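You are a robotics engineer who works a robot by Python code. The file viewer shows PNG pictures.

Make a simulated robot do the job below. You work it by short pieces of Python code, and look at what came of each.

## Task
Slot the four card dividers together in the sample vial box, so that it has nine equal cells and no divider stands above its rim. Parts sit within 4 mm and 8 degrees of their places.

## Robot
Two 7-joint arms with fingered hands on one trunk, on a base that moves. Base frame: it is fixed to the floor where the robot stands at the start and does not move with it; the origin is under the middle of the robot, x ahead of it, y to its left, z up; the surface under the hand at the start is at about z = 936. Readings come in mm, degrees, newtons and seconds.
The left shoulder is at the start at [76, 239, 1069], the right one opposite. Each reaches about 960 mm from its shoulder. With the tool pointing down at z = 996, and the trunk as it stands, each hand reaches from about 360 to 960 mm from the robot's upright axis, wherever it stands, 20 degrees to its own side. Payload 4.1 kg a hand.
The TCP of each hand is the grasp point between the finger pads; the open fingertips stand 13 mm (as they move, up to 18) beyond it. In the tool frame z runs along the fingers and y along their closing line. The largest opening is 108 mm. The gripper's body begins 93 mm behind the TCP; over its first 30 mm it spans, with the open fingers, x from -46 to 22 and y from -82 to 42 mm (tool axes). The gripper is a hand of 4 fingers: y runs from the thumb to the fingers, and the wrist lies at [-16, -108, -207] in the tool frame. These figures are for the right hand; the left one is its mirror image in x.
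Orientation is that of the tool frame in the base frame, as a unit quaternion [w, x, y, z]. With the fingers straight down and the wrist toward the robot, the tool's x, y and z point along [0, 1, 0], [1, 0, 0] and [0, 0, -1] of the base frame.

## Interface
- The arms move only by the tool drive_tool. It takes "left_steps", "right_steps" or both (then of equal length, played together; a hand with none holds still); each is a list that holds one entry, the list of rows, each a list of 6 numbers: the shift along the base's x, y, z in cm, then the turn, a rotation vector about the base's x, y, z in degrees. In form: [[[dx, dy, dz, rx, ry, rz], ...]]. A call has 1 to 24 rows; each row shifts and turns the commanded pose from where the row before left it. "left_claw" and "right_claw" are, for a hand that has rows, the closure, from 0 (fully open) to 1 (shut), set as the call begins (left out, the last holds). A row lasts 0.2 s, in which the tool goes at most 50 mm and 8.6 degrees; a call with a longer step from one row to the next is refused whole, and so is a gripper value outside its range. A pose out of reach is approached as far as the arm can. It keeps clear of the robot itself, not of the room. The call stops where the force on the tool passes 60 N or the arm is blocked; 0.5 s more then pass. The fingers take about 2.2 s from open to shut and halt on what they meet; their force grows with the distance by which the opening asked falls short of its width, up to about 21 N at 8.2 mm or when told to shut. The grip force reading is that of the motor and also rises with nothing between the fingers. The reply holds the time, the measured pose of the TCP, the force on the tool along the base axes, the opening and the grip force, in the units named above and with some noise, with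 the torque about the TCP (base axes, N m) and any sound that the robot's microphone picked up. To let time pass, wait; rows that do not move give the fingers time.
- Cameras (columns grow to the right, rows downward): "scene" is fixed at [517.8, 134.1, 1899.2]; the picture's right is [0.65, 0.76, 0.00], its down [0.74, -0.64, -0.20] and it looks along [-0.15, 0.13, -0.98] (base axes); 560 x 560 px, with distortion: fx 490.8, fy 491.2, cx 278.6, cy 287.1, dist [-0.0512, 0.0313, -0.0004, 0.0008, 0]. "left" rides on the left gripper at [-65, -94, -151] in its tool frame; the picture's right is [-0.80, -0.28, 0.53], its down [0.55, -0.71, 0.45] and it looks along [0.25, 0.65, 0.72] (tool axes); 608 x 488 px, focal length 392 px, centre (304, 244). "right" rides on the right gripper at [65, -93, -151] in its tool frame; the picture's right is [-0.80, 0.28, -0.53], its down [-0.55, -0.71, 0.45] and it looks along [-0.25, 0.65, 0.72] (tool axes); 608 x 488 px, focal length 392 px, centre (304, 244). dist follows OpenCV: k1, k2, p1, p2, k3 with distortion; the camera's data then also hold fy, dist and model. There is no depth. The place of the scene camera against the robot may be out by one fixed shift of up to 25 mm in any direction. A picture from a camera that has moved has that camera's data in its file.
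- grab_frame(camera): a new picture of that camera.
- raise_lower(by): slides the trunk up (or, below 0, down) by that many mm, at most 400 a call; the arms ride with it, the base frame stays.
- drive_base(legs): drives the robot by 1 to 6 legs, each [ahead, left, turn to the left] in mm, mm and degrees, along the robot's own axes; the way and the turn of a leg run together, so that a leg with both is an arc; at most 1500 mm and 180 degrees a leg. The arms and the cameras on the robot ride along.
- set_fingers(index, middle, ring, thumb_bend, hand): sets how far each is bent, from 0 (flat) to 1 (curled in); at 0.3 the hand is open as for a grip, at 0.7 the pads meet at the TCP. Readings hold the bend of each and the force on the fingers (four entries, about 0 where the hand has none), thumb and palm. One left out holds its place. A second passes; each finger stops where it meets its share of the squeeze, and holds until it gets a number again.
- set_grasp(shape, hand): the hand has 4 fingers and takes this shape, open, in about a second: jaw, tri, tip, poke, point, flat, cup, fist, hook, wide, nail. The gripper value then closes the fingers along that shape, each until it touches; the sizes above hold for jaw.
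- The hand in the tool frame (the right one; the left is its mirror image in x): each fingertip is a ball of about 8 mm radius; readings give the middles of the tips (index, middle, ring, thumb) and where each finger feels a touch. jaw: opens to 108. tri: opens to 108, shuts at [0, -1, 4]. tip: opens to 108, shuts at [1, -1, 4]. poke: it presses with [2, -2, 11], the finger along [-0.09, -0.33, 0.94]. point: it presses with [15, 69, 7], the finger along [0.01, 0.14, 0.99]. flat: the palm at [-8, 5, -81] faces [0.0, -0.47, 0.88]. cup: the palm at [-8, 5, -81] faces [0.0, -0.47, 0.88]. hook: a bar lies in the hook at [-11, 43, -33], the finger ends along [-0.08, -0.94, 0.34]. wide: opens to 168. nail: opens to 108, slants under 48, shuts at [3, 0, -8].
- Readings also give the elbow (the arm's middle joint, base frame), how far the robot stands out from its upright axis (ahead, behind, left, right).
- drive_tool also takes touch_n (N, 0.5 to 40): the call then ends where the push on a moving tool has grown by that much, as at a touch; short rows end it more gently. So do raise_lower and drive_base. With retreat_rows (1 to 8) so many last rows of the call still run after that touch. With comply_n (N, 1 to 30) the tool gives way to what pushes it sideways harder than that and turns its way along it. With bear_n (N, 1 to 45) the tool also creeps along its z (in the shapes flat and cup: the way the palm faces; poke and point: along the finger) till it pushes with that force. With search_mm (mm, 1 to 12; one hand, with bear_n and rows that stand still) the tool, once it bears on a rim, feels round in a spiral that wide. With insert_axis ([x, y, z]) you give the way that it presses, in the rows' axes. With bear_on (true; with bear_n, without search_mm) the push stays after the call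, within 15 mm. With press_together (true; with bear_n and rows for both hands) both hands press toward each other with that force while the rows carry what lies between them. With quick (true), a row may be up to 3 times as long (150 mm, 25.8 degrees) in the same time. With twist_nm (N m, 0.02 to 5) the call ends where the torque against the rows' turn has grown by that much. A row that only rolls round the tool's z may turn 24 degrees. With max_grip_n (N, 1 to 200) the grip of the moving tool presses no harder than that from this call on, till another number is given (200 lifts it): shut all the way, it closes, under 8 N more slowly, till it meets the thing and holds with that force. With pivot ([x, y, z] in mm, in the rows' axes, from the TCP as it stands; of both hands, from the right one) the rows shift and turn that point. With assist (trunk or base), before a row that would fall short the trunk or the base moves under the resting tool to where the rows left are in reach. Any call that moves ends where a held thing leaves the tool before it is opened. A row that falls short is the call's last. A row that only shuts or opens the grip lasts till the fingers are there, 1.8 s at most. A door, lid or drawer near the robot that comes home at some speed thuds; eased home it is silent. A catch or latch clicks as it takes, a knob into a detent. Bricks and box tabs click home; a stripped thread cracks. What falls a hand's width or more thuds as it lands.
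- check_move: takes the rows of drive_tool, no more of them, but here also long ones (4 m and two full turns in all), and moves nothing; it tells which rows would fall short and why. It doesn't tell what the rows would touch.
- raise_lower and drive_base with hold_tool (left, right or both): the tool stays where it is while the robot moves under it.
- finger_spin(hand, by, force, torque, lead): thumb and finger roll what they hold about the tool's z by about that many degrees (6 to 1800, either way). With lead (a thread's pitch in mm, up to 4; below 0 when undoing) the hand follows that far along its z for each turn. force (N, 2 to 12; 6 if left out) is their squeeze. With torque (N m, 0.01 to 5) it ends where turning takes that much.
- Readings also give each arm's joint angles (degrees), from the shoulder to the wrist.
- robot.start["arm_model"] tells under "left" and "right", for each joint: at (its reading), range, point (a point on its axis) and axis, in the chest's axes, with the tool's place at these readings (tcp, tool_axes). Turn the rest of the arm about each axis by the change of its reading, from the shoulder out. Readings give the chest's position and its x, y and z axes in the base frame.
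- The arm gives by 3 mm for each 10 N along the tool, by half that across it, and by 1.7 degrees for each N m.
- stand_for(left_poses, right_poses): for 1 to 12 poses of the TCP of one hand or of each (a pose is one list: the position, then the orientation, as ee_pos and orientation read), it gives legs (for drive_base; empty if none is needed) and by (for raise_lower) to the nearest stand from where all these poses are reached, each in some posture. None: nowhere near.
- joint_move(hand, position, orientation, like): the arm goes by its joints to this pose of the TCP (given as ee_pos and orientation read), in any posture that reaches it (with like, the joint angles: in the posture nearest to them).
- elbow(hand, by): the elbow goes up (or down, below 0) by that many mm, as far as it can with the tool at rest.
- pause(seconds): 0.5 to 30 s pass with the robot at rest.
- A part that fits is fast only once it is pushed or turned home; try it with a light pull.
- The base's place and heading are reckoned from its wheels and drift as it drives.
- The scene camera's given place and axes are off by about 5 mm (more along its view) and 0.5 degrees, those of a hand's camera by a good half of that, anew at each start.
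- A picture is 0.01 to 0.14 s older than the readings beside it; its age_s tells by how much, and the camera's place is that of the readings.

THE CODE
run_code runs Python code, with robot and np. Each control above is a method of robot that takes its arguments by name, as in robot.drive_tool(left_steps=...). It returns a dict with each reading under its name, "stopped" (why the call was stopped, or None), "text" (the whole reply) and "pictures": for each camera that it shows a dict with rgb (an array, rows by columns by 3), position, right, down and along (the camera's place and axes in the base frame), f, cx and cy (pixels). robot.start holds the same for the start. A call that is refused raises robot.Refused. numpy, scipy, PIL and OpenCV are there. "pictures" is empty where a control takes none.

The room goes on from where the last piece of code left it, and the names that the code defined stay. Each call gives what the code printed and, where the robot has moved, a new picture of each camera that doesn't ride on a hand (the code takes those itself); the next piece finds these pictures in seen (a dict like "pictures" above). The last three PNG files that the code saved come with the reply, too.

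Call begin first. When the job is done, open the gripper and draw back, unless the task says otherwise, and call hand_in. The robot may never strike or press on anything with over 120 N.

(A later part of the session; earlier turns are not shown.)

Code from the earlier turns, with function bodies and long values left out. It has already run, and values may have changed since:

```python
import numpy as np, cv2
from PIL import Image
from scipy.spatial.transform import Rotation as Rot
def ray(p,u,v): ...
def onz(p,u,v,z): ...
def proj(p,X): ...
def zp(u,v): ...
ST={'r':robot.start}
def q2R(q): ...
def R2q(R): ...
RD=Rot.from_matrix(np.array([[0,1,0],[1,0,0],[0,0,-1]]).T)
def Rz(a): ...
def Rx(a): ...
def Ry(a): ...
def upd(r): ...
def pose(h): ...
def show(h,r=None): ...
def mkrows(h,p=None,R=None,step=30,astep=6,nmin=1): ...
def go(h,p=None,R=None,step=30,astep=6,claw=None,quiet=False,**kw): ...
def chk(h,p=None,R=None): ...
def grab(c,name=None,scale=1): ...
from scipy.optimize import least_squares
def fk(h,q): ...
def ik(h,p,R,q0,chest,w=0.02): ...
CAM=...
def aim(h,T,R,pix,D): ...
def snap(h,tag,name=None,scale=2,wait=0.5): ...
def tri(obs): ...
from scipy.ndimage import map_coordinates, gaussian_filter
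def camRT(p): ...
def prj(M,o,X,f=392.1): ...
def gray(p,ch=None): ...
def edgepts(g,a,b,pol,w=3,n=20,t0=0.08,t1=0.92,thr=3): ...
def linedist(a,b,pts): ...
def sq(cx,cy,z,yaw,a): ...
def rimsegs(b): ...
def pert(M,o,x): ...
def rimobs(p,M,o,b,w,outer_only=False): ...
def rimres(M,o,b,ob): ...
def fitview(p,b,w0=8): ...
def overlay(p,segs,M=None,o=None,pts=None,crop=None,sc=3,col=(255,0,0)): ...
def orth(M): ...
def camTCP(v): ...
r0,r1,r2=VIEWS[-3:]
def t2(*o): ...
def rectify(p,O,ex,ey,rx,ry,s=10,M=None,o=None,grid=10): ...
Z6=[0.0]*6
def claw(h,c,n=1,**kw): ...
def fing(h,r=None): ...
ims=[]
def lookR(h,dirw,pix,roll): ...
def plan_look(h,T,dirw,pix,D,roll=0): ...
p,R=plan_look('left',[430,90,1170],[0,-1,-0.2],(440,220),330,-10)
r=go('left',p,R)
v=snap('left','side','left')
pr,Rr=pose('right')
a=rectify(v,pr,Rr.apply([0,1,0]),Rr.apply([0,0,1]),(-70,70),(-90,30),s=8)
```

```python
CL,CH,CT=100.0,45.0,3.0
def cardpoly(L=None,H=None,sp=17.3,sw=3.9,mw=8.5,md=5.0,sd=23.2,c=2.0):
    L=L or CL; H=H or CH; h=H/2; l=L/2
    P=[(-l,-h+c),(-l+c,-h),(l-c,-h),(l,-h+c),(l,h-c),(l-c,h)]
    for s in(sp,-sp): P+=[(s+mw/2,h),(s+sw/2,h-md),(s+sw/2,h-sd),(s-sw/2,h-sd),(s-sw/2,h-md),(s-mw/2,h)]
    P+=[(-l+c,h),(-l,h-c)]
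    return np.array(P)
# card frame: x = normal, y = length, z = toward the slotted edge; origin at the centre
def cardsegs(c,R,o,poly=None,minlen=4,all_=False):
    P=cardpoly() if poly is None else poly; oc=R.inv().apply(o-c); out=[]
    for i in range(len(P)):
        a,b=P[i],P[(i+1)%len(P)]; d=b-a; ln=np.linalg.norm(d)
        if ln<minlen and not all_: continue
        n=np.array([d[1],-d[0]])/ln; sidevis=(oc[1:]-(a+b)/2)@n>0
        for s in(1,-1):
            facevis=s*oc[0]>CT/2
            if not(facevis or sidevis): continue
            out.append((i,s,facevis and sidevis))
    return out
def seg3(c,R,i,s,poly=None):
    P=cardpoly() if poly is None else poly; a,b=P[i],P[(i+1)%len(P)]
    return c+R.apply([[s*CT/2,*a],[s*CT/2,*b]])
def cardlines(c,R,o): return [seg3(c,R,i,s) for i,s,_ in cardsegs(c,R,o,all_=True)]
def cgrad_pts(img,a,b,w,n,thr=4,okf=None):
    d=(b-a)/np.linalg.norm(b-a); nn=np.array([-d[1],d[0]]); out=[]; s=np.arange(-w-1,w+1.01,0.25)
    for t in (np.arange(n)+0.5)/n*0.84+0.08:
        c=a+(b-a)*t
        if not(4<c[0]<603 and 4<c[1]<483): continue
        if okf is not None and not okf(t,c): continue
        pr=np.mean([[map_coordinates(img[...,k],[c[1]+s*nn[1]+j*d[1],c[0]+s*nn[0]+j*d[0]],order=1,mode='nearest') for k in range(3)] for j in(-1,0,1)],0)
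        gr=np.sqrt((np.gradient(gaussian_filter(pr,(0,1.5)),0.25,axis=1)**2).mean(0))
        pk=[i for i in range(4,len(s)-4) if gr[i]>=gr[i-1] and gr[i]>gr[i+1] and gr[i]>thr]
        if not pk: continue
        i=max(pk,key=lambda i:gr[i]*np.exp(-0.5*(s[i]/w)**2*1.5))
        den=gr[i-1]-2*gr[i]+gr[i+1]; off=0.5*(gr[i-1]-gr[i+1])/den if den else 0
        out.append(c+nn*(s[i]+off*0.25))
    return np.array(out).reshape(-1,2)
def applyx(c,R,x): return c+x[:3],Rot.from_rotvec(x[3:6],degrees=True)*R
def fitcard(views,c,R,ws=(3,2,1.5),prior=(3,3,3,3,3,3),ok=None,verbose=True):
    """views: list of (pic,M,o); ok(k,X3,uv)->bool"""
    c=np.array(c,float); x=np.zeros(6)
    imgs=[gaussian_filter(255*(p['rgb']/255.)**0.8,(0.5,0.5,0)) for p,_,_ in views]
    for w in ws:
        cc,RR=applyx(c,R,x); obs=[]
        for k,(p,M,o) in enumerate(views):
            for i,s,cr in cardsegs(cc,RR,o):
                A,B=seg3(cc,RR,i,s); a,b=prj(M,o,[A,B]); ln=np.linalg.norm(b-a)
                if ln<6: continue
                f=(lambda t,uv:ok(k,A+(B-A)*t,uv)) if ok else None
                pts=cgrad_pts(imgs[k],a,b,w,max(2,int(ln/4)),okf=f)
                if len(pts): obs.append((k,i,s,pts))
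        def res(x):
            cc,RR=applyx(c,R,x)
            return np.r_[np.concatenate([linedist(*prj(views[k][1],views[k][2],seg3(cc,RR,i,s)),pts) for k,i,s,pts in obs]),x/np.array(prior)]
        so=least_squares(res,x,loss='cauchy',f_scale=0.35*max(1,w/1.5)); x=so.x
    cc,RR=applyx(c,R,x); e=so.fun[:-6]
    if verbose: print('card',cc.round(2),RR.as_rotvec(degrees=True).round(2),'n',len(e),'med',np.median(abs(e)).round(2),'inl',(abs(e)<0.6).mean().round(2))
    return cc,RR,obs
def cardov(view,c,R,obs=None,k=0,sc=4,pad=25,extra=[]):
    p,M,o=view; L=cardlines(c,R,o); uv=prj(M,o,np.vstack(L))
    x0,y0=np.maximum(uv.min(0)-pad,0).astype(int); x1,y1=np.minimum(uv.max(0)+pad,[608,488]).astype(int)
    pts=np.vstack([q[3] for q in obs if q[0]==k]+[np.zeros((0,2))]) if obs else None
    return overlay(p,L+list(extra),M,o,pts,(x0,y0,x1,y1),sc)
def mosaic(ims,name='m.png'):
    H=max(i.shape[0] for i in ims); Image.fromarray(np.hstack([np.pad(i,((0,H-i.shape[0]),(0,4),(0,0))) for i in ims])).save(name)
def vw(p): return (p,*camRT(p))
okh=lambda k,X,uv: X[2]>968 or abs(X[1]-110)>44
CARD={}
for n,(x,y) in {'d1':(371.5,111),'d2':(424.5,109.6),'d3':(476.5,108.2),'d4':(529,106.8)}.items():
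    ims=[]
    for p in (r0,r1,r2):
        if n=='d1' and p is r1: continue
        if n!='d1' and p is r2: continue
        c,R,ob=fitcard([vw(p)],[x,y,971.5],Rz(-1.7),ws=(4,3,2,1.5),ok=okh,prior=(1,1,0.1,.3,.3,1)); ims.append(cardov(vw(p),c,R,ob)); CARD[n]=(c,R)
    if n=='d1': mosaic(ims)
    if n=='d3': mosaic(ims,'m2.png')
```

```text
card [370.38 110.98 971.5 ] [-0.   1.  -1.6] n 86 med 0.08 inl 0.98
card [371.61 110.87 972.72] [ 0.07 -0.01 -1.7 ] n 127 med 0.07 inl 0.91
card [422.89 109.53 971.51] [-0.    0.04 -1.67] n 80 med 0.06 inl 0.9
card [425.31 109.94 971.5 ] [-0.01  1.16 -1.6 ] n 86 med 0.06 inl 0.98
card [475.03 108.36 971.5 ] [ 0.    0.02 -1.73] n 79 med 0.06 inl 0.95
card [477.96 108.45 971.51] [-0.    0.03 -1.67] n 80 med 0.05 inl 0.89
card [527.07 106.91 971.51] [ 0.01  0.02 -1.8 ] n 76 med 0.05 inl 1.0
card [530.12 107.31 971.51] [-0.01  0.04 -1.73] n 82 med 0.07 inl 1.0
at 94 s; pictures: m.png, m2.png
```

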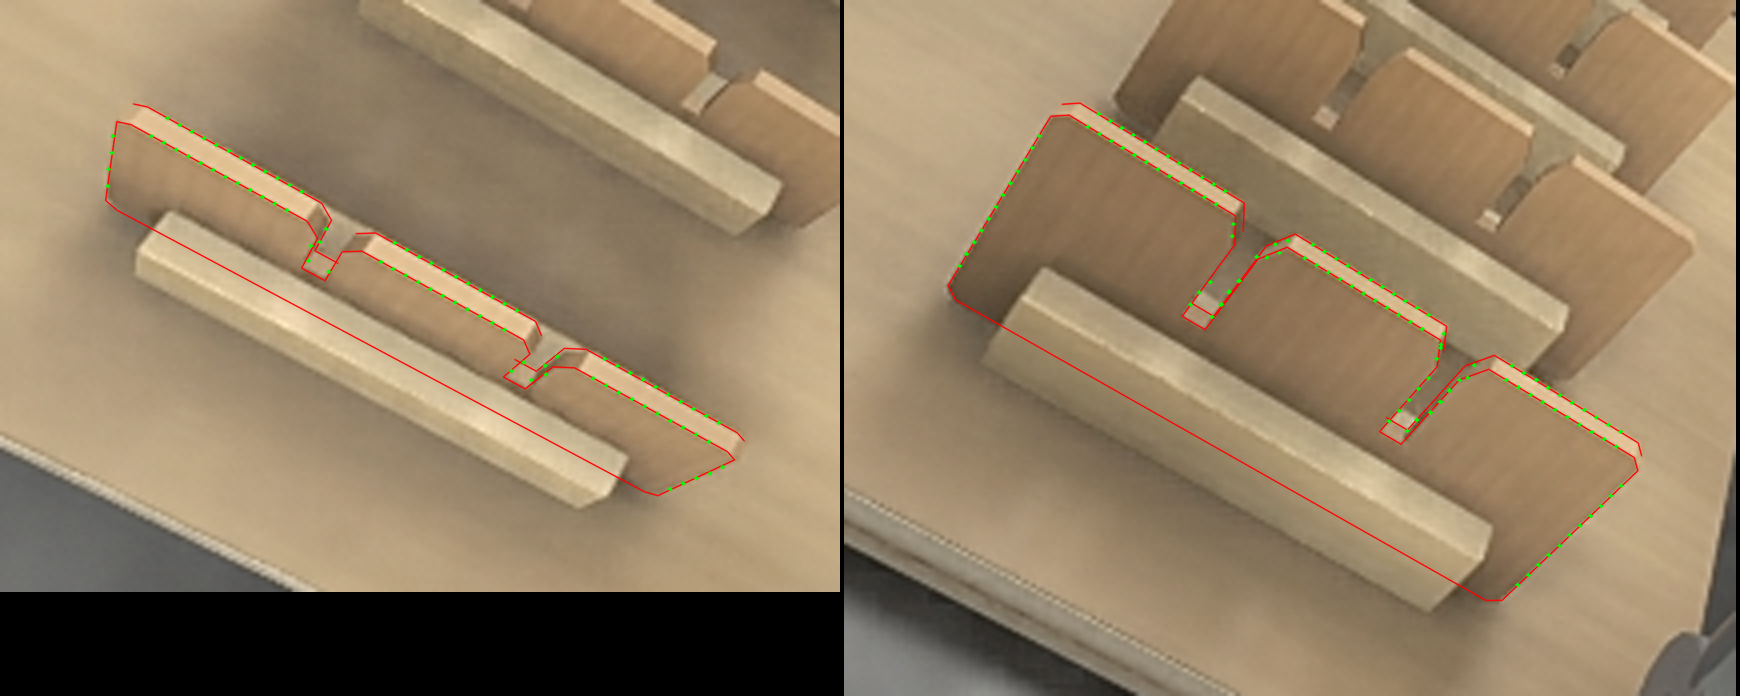

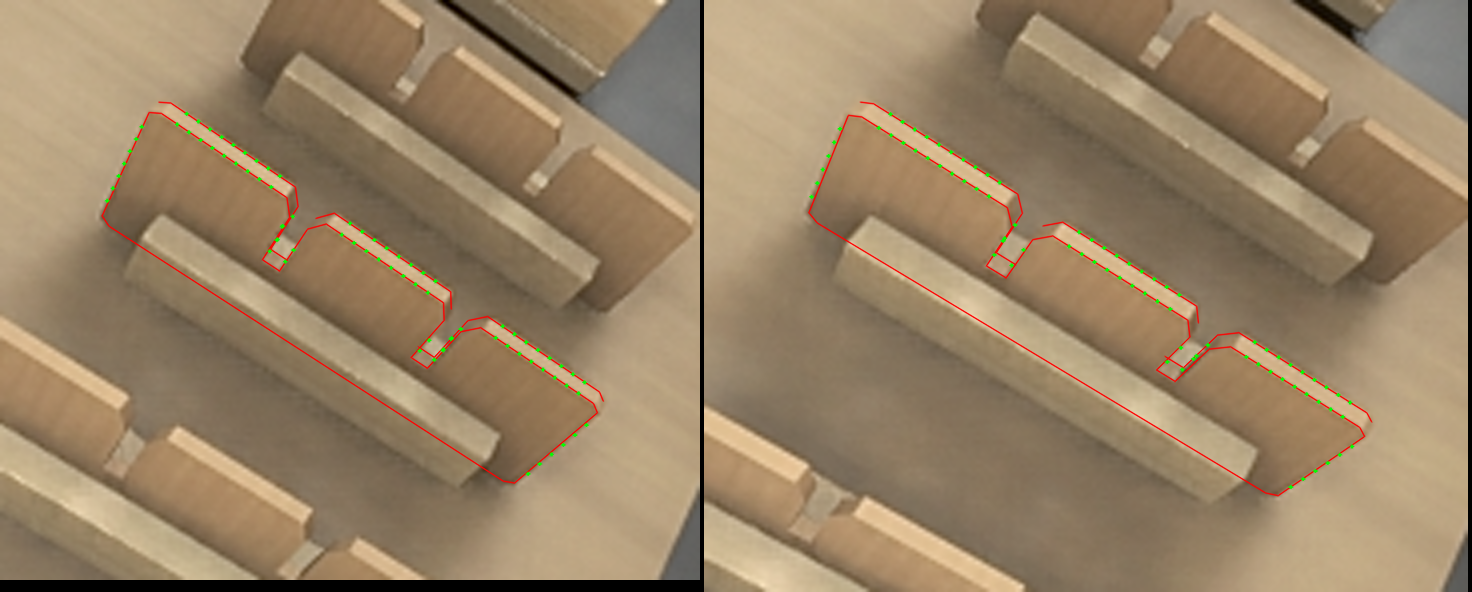

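```python
p,R=plan_look('left',[371,111,995],[-0.03,-0.8,-0.55],(450,230),360,0)
chk('left',p,R)
r=go('left',p,R); print(r['left_joint angles'],r['left_elbow'])
r=claw('right',0.8)
RG=Rz(-1.7)*RD
r=go('right',[371,111,1060],RG); r=go('right',[371,111,1015],RG,step=15); print(r['right_joint angles'])
vl=snap('left','g','left'); vr=snap('right','g','right'); show('right'); fing('right')
```

```text
[ 453.  267. 1093.] [-19. -16. -84.] [ 53.  51. -29.  98. 113. -69. -38.] 0.0 elbow [ 178.  614. 1144.] wrist [ 463.  448. 1241.]
every row is in reach
left fingertips at the last pose, as now bent (base frame): [[446.0, 249.0, 1098.0], [465.0, 250.0, 1097.0], [481.0, 300.0, 1145.0], [453.0, 285.0, 1084.0]]
left t 95.7 p [ 454.   269.6 1093. ] rv [-18.8 -16.3 -84.2] F [0.6, 0.6, -0.4] T [-0.03, -0.01, 0.02] w 22.0 gf 0.1 stop None
[53.7, 52.1, -29.6, 98.3, 113.5, -69.0, -38.1] [177.5, 617.3, 1151.4]
right t 97.7 p [ 370.5  111.1 1061.8] rv [ 0.2  0.3 -1.9] F [0.4, -0.1, -0.4] T [-0.01, 0.04, -0.03] w 19.1 gf 0.0 stop None
right t 98.9 p [ 370.2  112.8 1013.5] rv [-0.1  0.2 -1.8] F [-0.3, -0.4, -0.1] T [0.02, -0.03, -0.01] w 19.1 gf 0.1 stop None
[71.6, 38.8, -74.5, 129.5, 41.4, -99.7, 102.1]
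right t 99.9 p [ 369.4  112.6 1015.1] rv [-0.3 -0.2 -1.8] F [0.1, -0.2, 0.2] T [0.01, 0.02, -0.01] w 19.1 gf 0.0 stop None
right tri w 19.1 gf 0.0 tips [[9.2, 18.0, 4.4], [-10.2, 18.1, 4.9], [-27.1, -8.9, -60.0], [-1.3, -19.0, 2.7]] bend [0.62, 0.62, 0.95, 0.63] ff [0.0, 0.0, 0.0, 0.1, 0.0, 0.0]
at 100 s; pictures: scene, left.png, right.png
```

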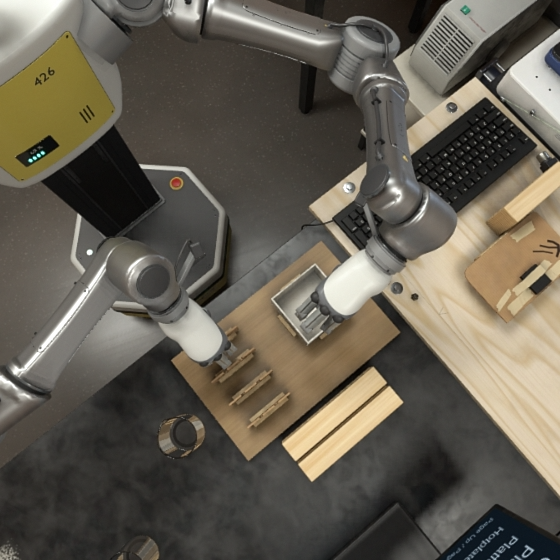

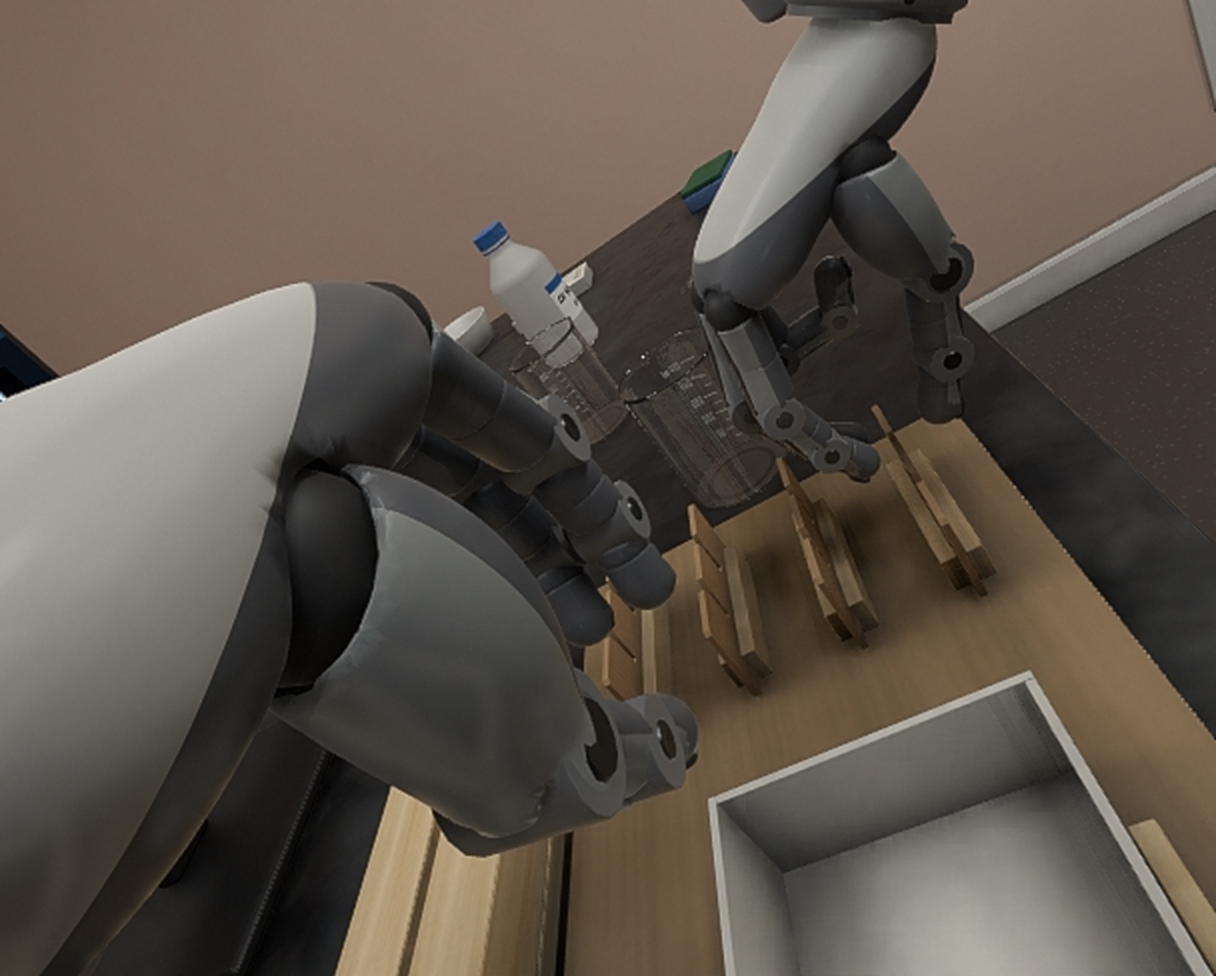

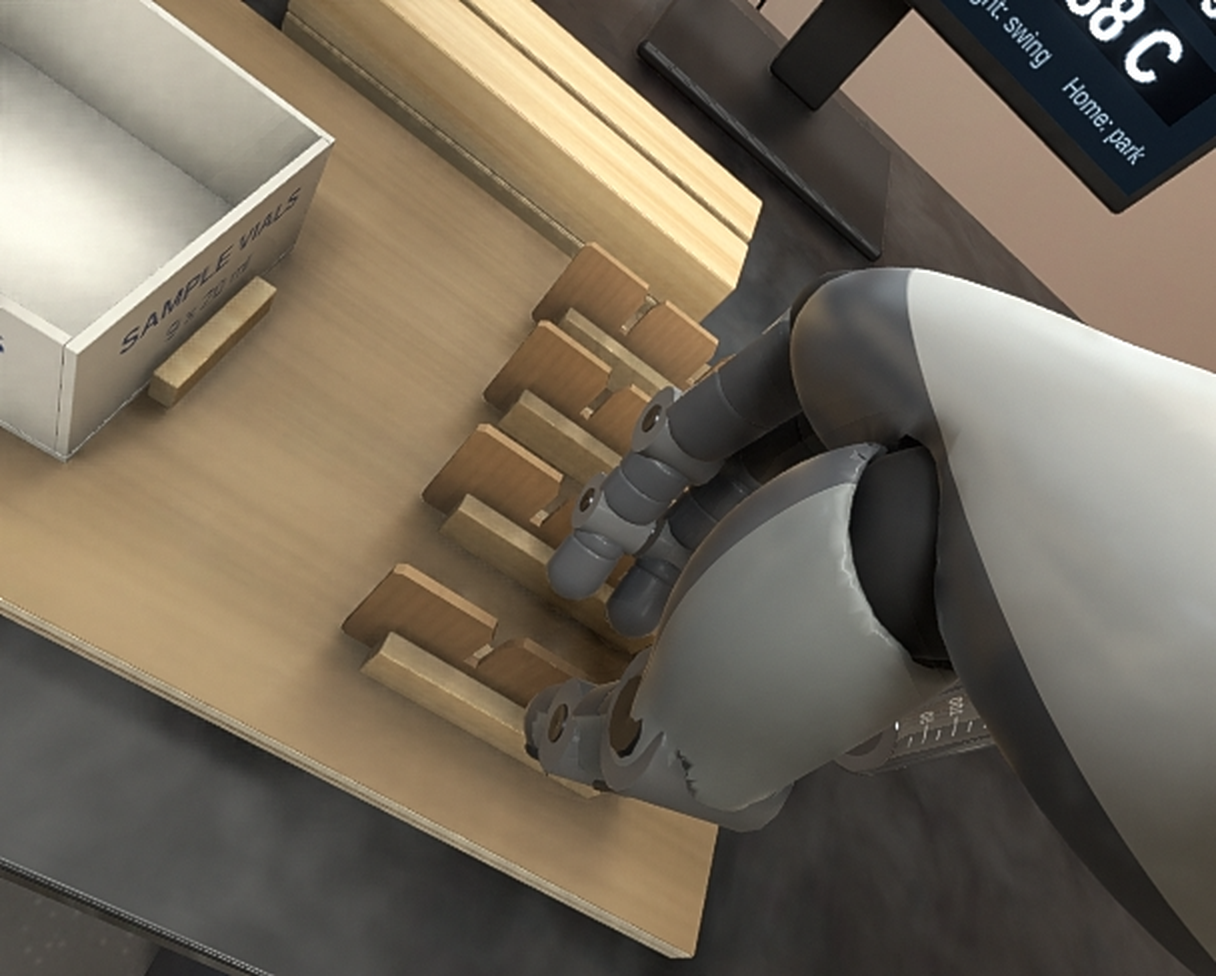

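```python
def satmask(p,thr=0.22,it=3):
    a=gaussian_filter(p['rgb'].astype(float),(0.7,0.7,0)); s=(a[...,0]-a[...,2])/(a[...,0]+8); return s
def handmask(p):
    m=(satmask(p)<0.12).astype(np.uint8); m=cv2.morphologyEx(m,cv2.MORPH_OPEN,np.ones((5,5),np.uint8)); return cv2.dilate(m,np.ones((7,7),np.uint8))>0
def circ(p,M,o,X,r,n=24):
    d=X-o; d/=np.linalg.norm(d); e1=np.cross(d,M[:,0]); e1/=np.linalg.norm(e1); e2=np.cross(d,e1)
    P=[X+r*(np.cos(t)*e1+np.sin(t)*e2) for t in np.linspace(0,2*np.pi,n+1)]; return list(zip(P[:-1],P[1:]))
def tipsW(v): return v['tcp']+v['R'].apply(v['tips'])
hm=handmask(vr)
ok=lambda k,X,uv:(X[2]>968 or abs(X[1]-110)>44) and not hm[int(uv[1]),int(uv[0])]
c,R,ob=fitcard([vw(vr)],[371,111,971.5],Rz(-1.7),ws=(5,3,2,1.5),ok=ok,prior=(3,3,1,.3,.5,1))
ex=sum([circ(vr,*camRT(vr),t,8) for t in tipsW(vr)[[0,1,3]]],[])
a=cardov(vw(vr),c,R,ob,extra=ex,pad=40)
c2,R2,ob2=fitcard([vw(vl)],[371,111,971.5],Rz(-1.7),ws=(5,3,2,1.5),ok=okh,prior=(3,1,1,.3,.5,1))
ex=sum([circ(vl,*camRT(vl),t,8) for t in tipsW(vr)[[0,1,3]]],[])
b=cardov(vw(vl),c2,R2,ob2,extra=ex,pad=40,sc=5)
mosaic([a,b])
print(vr['R'].inv().apply(vr['position']-vr['tcp']))
```

```text
card [371.62 111.15 973.32] [ 0.    0.   -1.66] n 77 med 0.06 inl 0.86
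card [369.26 111.03 971.48] [-0.    0.   -4.43] n 74 med 0.58 inl 0.5
[  65.4740549   -93.16898505 -151.04217411]
at 100 s; pictures: m.png
```

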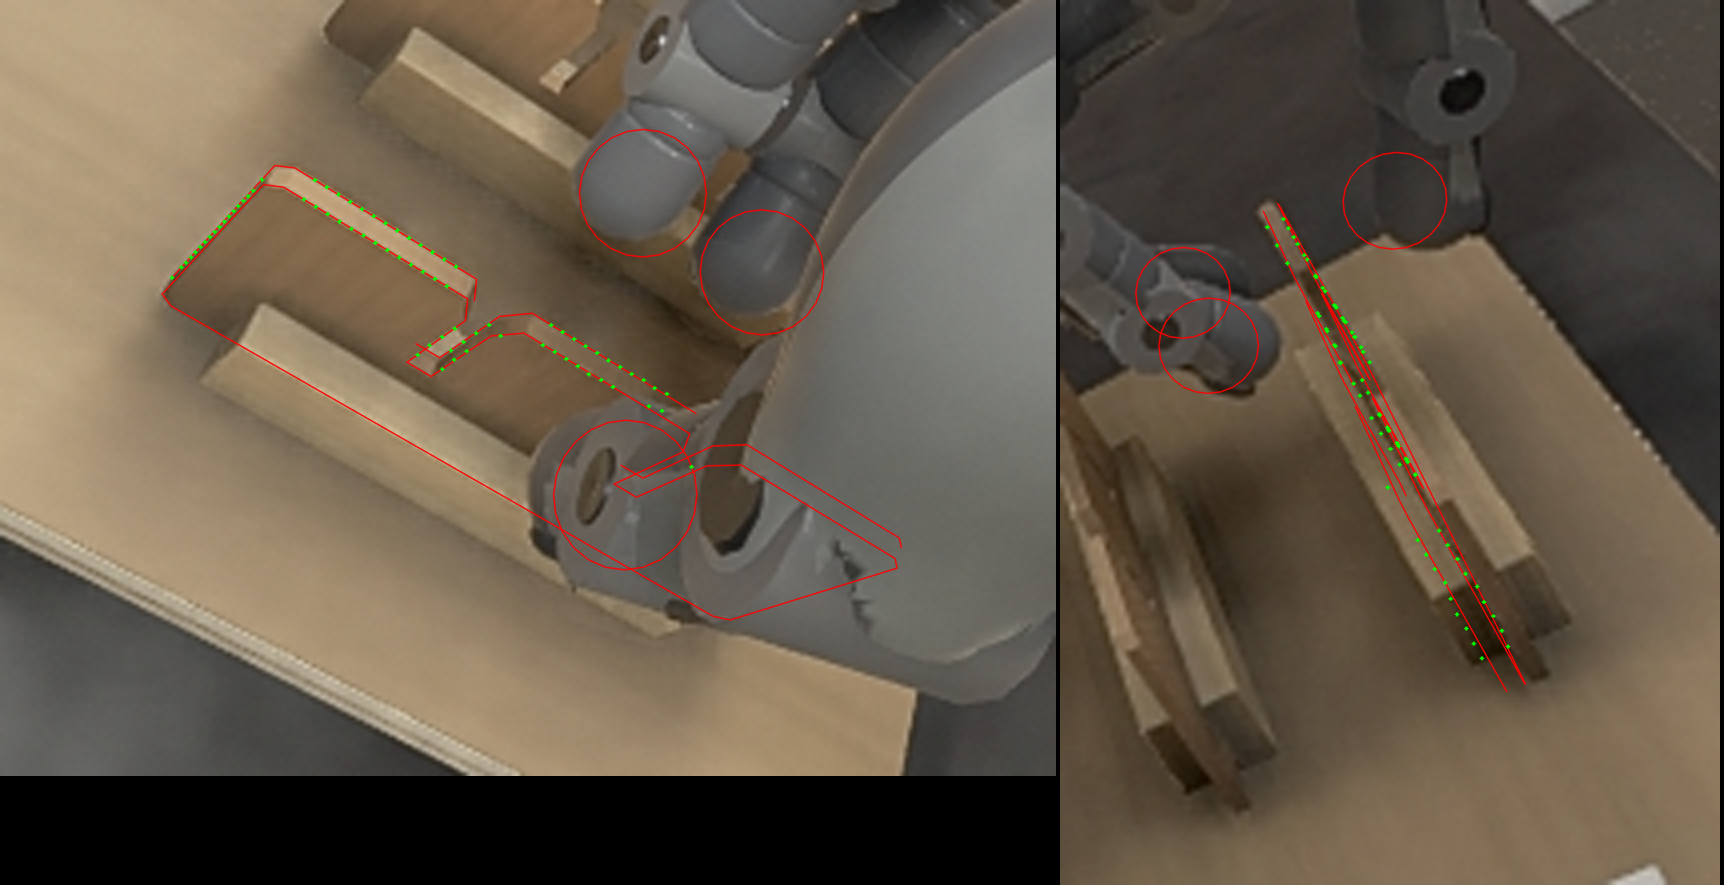

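```python
c2,R2,ob2=fitcard([vw(vl)],[366.5,111,971.5],Rz(-1.7),ws=(2,1.5),ok=okh,prior=(3,1,1,.3,.5,.3))
a=rectify(vl,[369.4,112.6,1015.1],[1,0,0],[0,0,-1],(-45,45),(-20,70),s=10)
b=cardov(vw(vl),c2,R2,ob2,pad=40,sc=5)
mosaic([a,b])
```

```text
card [367.59 111.03 971.48] [-0.01  0.39 -1.69] n 79 med 0.26 inl 0.82
at 100 s; pictures: m.png
```

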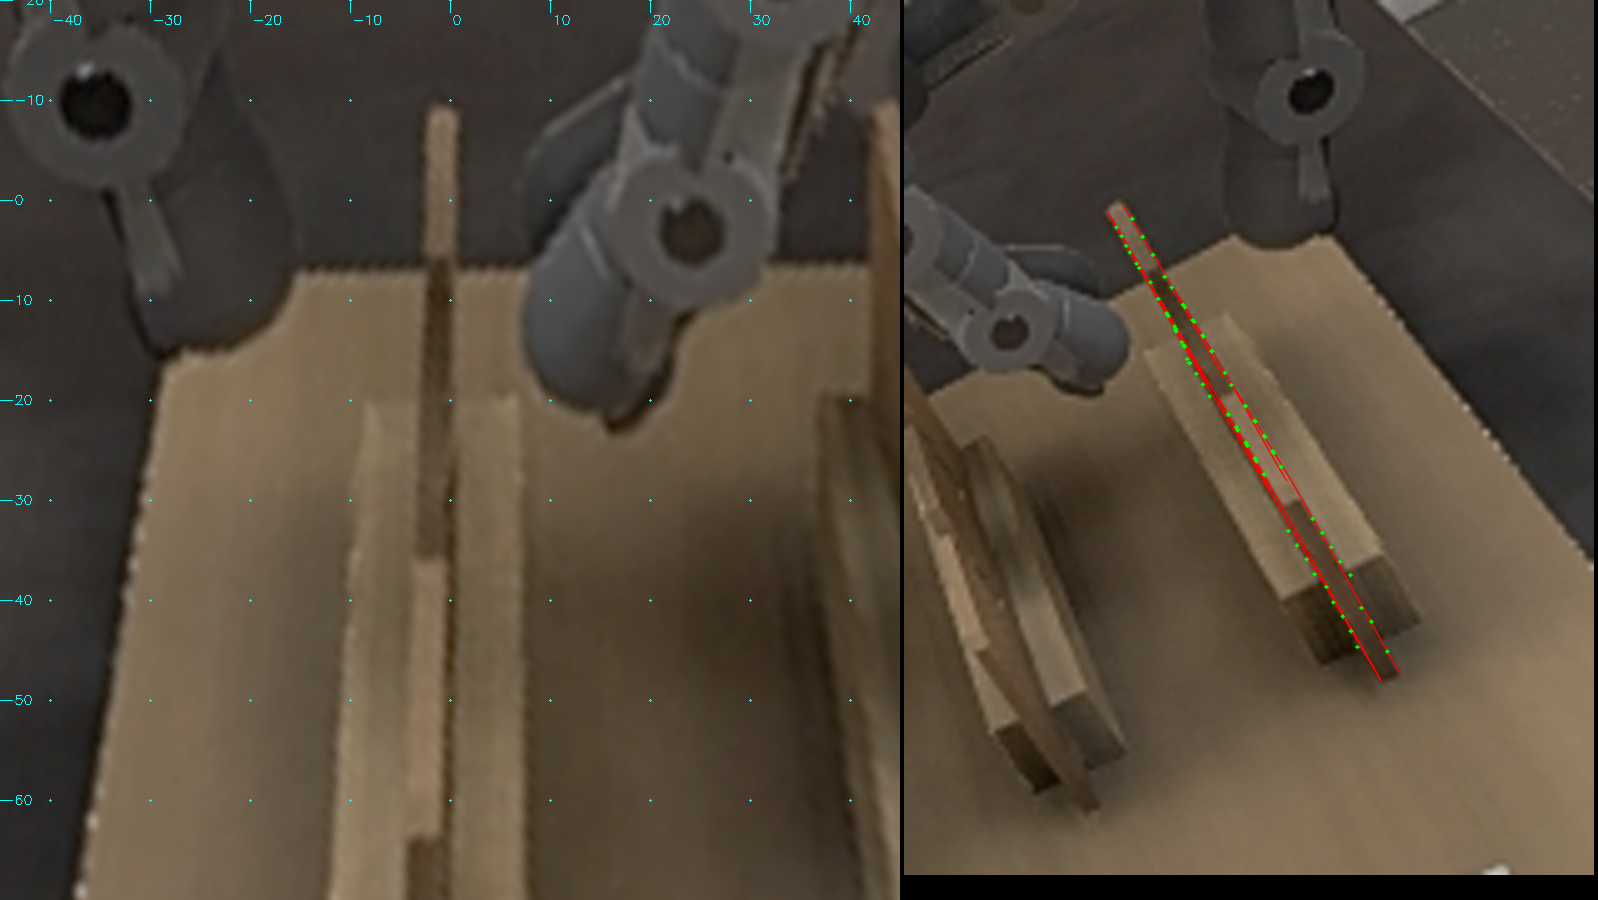

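```python
def fine(h,p,R=None,tol=0.5,n=3,step=8,**kw):
    for i in range(n):
        r=go(h,p,R,step=step,quiet=True,**kw)
        if r['stopped']: break
        r=upd(robot.pause(seconds=0.5))
        if np.abs(pose(h)[0]-p).max()<tol: break
    show(h); return r
r=fine('right',[371.4,110.5,1005],RG); r=fine('right',[371.4,110.5,992],RG,step=4)
vl=snap('left','g'); vr=snap('right','g'); fing('right')
a=rectify(vl,[369.4,112.6,995],[1,0,0],[0,0,-1],(-45,45),(-30,50),s=9)
hm=handmask(vr)
c,R,ob=fitcard([vw(vr)],[371.6,111,973],Rz(-1.7),ws=(4,3,2,1.5),ok=ok,prior=(3,3,1,.3,.5,1))
b=cardov(vw(vr),c,R,ob,pad=40)
mosaic([a,b])
```

```text
right t 103.4 p [ 371.2  110.3 1004.6] rv [-0.3  0.5 -1.8] F [0.2, -0.2, -0.2] T [-0.02, 0.01, -0.03] w 19.1 gf 0.0 stop None
right t 104.9 p [371.8 110.3 992.1] rv [ 0.1 -0.6 -1.8] F [0.6, -0.1, -0.2] T [0.0, 0.02, 0.04] w 19.1 gf 0.0 stop None
right tri w 19.1 gf 0.1 tips [[9.2, 18.0, 4.4], [-10.2, 18.1, 4.9], [-27.1, -8.9, -60.0], [-1.3, -19.0, 2.7]] bend [0.62, 0.62, 0.95, 0.63] ff [0.0, 0.1, 0.0, 0.0, 0.0, 0.0]
card [370.98 111.28 972.86] [-0.   -0.   -1.66] n 91 med 0.06 inl 0.81
at 106 s; pictures: scene, m.png
```

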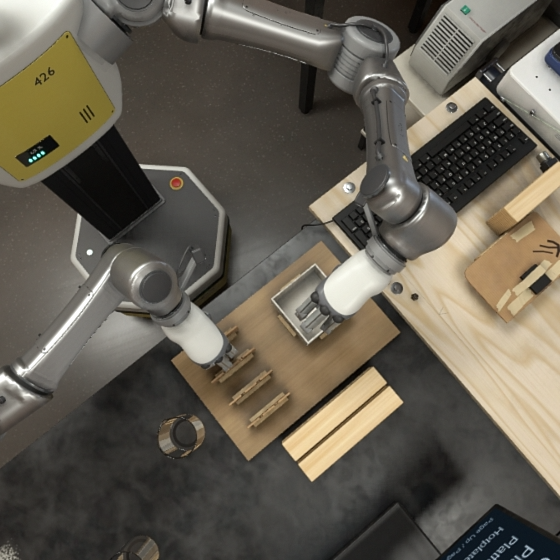

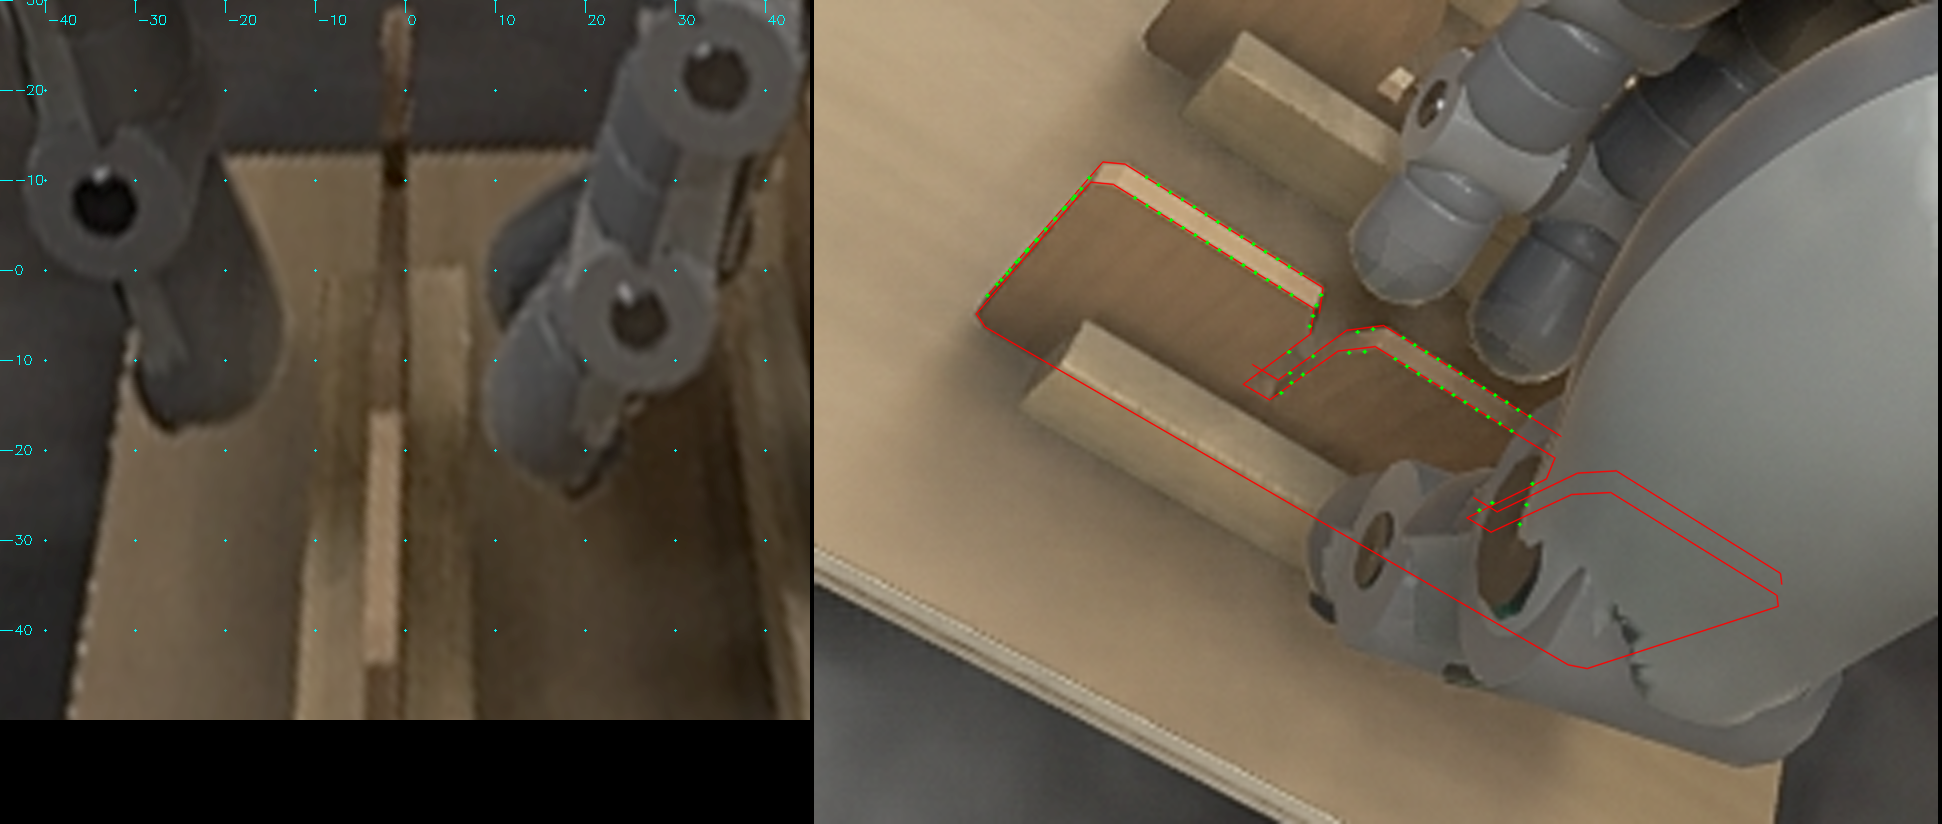

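```python
r=claw('right',1.0,1,max_grip_n=6); show('right'); fing('right')
r=upd(robot.pause(seconds=1.0)); print(r['text'])
vl=snap('left','g'); vr=snap('right','g'); fing('right')
a=rectify(vl,[369.4,112.6,995],[1,0,0],[0,0,-1],(-45,45),(-30,50),s=9)
hm=handmask(vr)
c,R,ob=fitcard([vw(vr)],c,R,ws=(3,2,1.5),ok=ok,prior=(3,3,1,1,3,2))
b=cardov(vw(vr),c,R,ob,pad=40)
mosaic([a,b])
```

```text
right t 107.4 p [371.9 110.2 992.1] rv [ 0.1 -0.6 -1.8] F [0.2, 0.3, 0.2] T [-0.01, 0.0, 0.01] w 0.2 gf 6.6 stop None
right tri w 0.2 gf 6.6 tips [[8.5, 6.9, 4.8], [-9.2, 6.8, 5.1], [-26.7, -7.3, -63.7], [0.6, -7.7, 2.5]] bend [0.7, 0.7, 0.98, 0.7] ff [3.0, 3.9, 0.0, 0.0, 6.5, 0.0]
clock: 108.4
left_ee_pos: [454.0, 269.4, 1093.4]
left_orientation: [0.197, 0.98, 0.038, -0.015]
left_wrist_force: [0.0, 0.5, -0.9]
left_mean force: [0.08, -0.17, 0.08]
left_wrist_torque: [0.03, 0.01, -0.01]
left_grip_width: 22.0
left_gripper_force: 0.1
left_shape: tri
left_bend: [0.62, 0.62, 0.95, 0.62]
left_finger forces: [0.0, 0.0, 0.0, 0.0, 0.0, 0.1]
left_fingertips: [[-9.5, 18.0, 4.7], [10.0, 18.9, 4.9], [26.9, -7.8, -60.1], [0.7, -18.9, 2.5]]
left_joint angles: [53.8, 52.5, -30.6, 98.2, 114.0, -68.2, -38.8]
left_elbow: [175.8, 617.9, 1155.4]
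right_ee_pos: [371.9, 110.2, 992.2]
right_orientation: [0.003, 0.717, 0.697, 0.006]
right_wrist_force: [0.7, -0.6, 0.2]
right_mean force: [0.48, -0.36, 0.41]
right_wrist_torque: [-0.02, -0.01, 0.04]
right_grip_width: 0.2
right_gripper_force: 5.9
right_shape: tri
right_bend: [0.7, 0.7, 1.0, 0.7]
right_finger forces: [2.5, 4.5, 0.0, 0.1, 6.4, 0.0]
right_fingertips: [[8.8, 7.6, 3.5], [-9.2, 6.8, 5.1], [-26.8, -5.1, -71.5], [0.6, -7.7, 2.5]]
right_touch: [[8.8, 1.1, 4.1], [-8.3, 0.3, 4.8], -, [1.0, -2.1, 3.5]]
right_joint angles: [69.3, 38.6, -76.5, 128.6, 37.2, -98.2, 102.0]
right_elbow: [247.5, -243.4, 1170.0]
trunk travel left (down, up): [-751.0, 189.0]
robot x, y, heading: [-188.6, 130.9, -0.1]
stands out: [706.0, 289.0, 571.0, 441.0]
chest position: [-182.2, 135.0, 1244.5]
chest axes: [[1.0, 0.0005, -0.0045], [-0.0006, 1.0, -0.0008], [0.0045, 0.0008, 1.0]]
right tri w 0.2 gf 6.5 tips [[8.8, 7.6, 3.5], [-9.0, 6.3, 4.6], [-27.7, -4.2, -70.8], [0.6, -7.7, 2.5]] bend [0.7, 0.7, 1.0, 0.7] ff [2.3, 4.4, 0.0, 0.0, 6.2, 0.0]
card [370.55 111.46 972.9 ] [ 0.78 -1.26 -1.91] n 78 med 0.12 inl 0.81
at 109 s; pictures: scene, m.png
```

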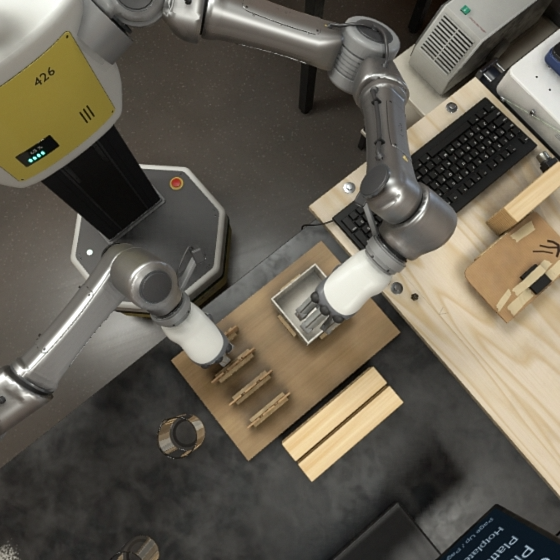

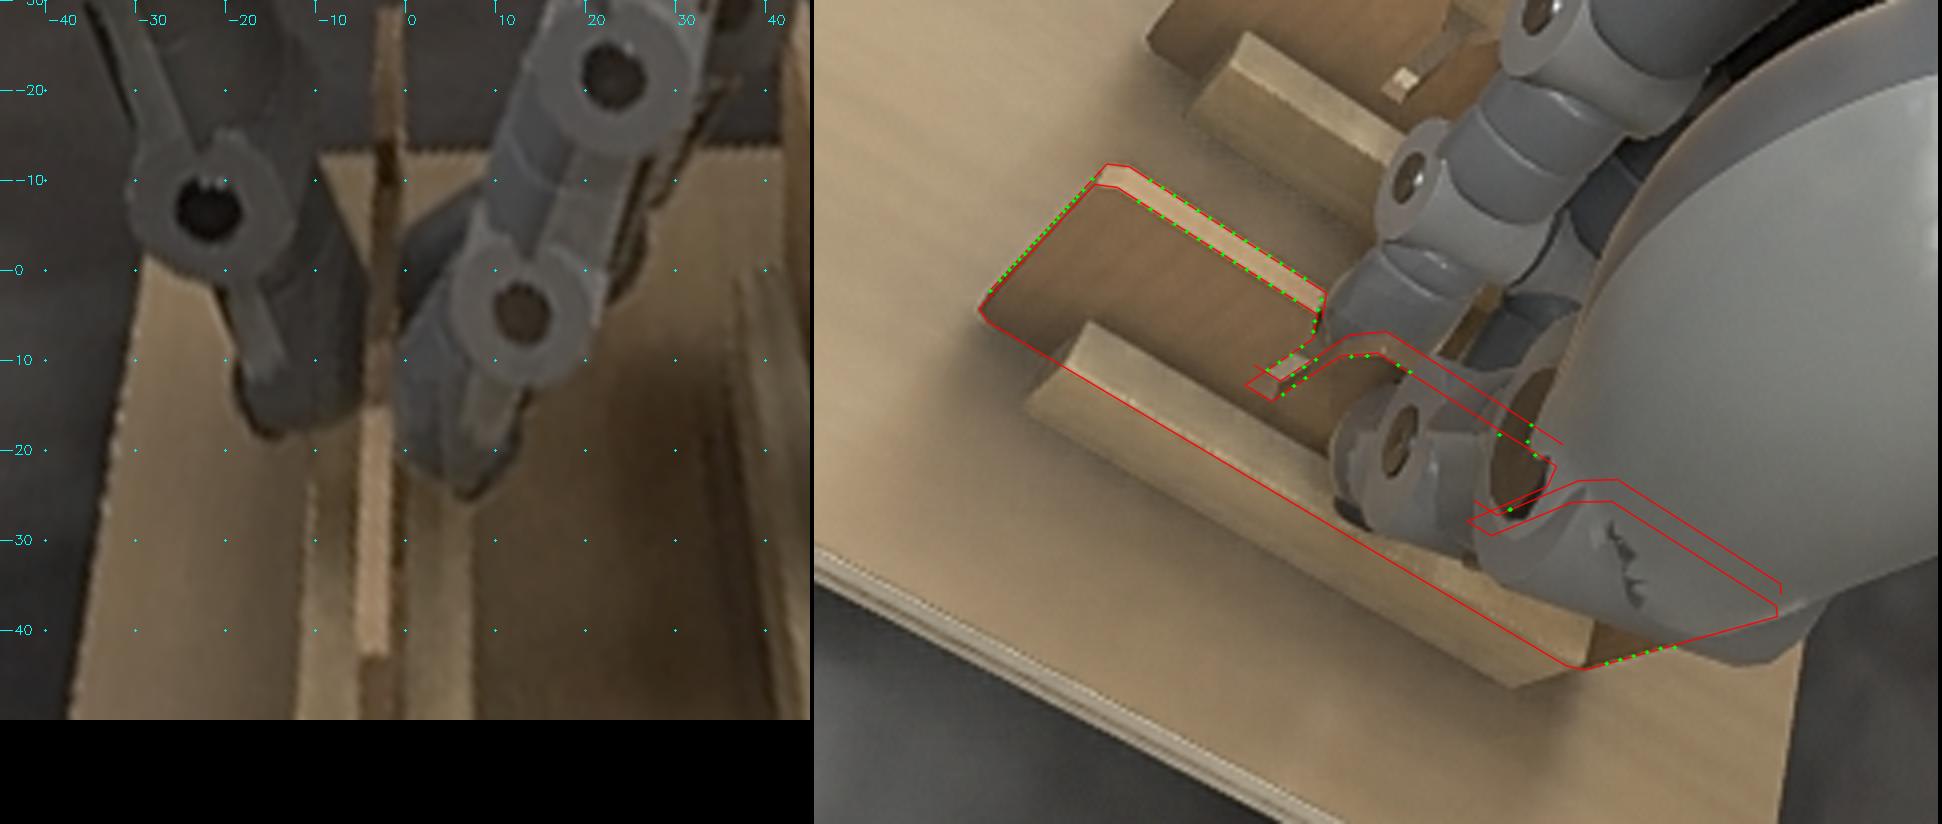

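```python
def inhand(v,c,R):
    M,o=camRT(v); Mi=Rot.from_matrix(M).inv(); return Mi.apply(c-o),Mi*R
def fromhand(v,ch,Rh):
    M,o=camRT(v); Mr=Rot.from_matrix(M); return o+Mr.apply(ch),Mr*Rh
IH=inhand(vr,c,R)
p0,_=pose('right')
r=go('right',p0+[0,0,24],None,step=4); fing('right')
r=go('right',p0+[0,0,60],None,step=10); 
vl=snap('left','g','left'); vr=snap('right','g'); fing('right')
hm=handmask(vr); okm=lambda k,X,uv: not hm[int(uv[1]),int(uv[0])]
c,R=fromhand(vr,*IH)
c,R,ob=fitcard([vw(vr)],c,R,ws=(6,4,3,2,1.5),ok=okm,prior=(3,2,2,2,6,3))
b=cardov(vw(vr),c,R,ob,pad=40)
a=rectify(vl,[369.4,112.6,1055],[1,0,0],[0,0,-1],(-45,45),(-30,80),s=8)
mosaic([a,b])
```

```text
right t 111.0 p [ 372.8  110.9 1015.9] rv [ 0.2 -0.5 -1.8] F [0.2, 0.1, 0.3] T [-0.02, 0.0, 0.0] w 0.2 gf 5.9 stop None
right tri w 0.2 gf 5.9 tips [[10.0, 7.7, 4.1], [-9.0, 6.3, 4.6], [-27.7, -4.2, -70.8], [0.6, -7.7, 2.5]] bend [0.7, 0.7, 1.0, 0.7] ff [2.9, 3.6, 0.1, 0.1, 6.5, 0.1]
right t 112.3 p [ 371.2  110.3 1053.7] rv [ 0.1 -0.6 -1.8] F [-0.1, -0.5, 1.1] T [0.02, 0.01, 0.02] w 0.2 gf 6.0 stop None
right tri w 0.2 gf 5.7 tips [[10.0, 7.7, 4.1], [-9.0, 6.3, 4.6], [-27.7, -4.2, -70.8], [0.6, -7.7, 2.5]] bend [0.7, 0.7, 1.0, 0.7] ff [2.8, 3.6, 0.1, 0.1, 6.5, 0.0]
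card [ 369.44  111.07 1031.55] [ 0.31 -1.42 -4.7 ] n 92 med 0.08 inl 0.82
at 113 s; pictures: scene, left.png, m.png
```

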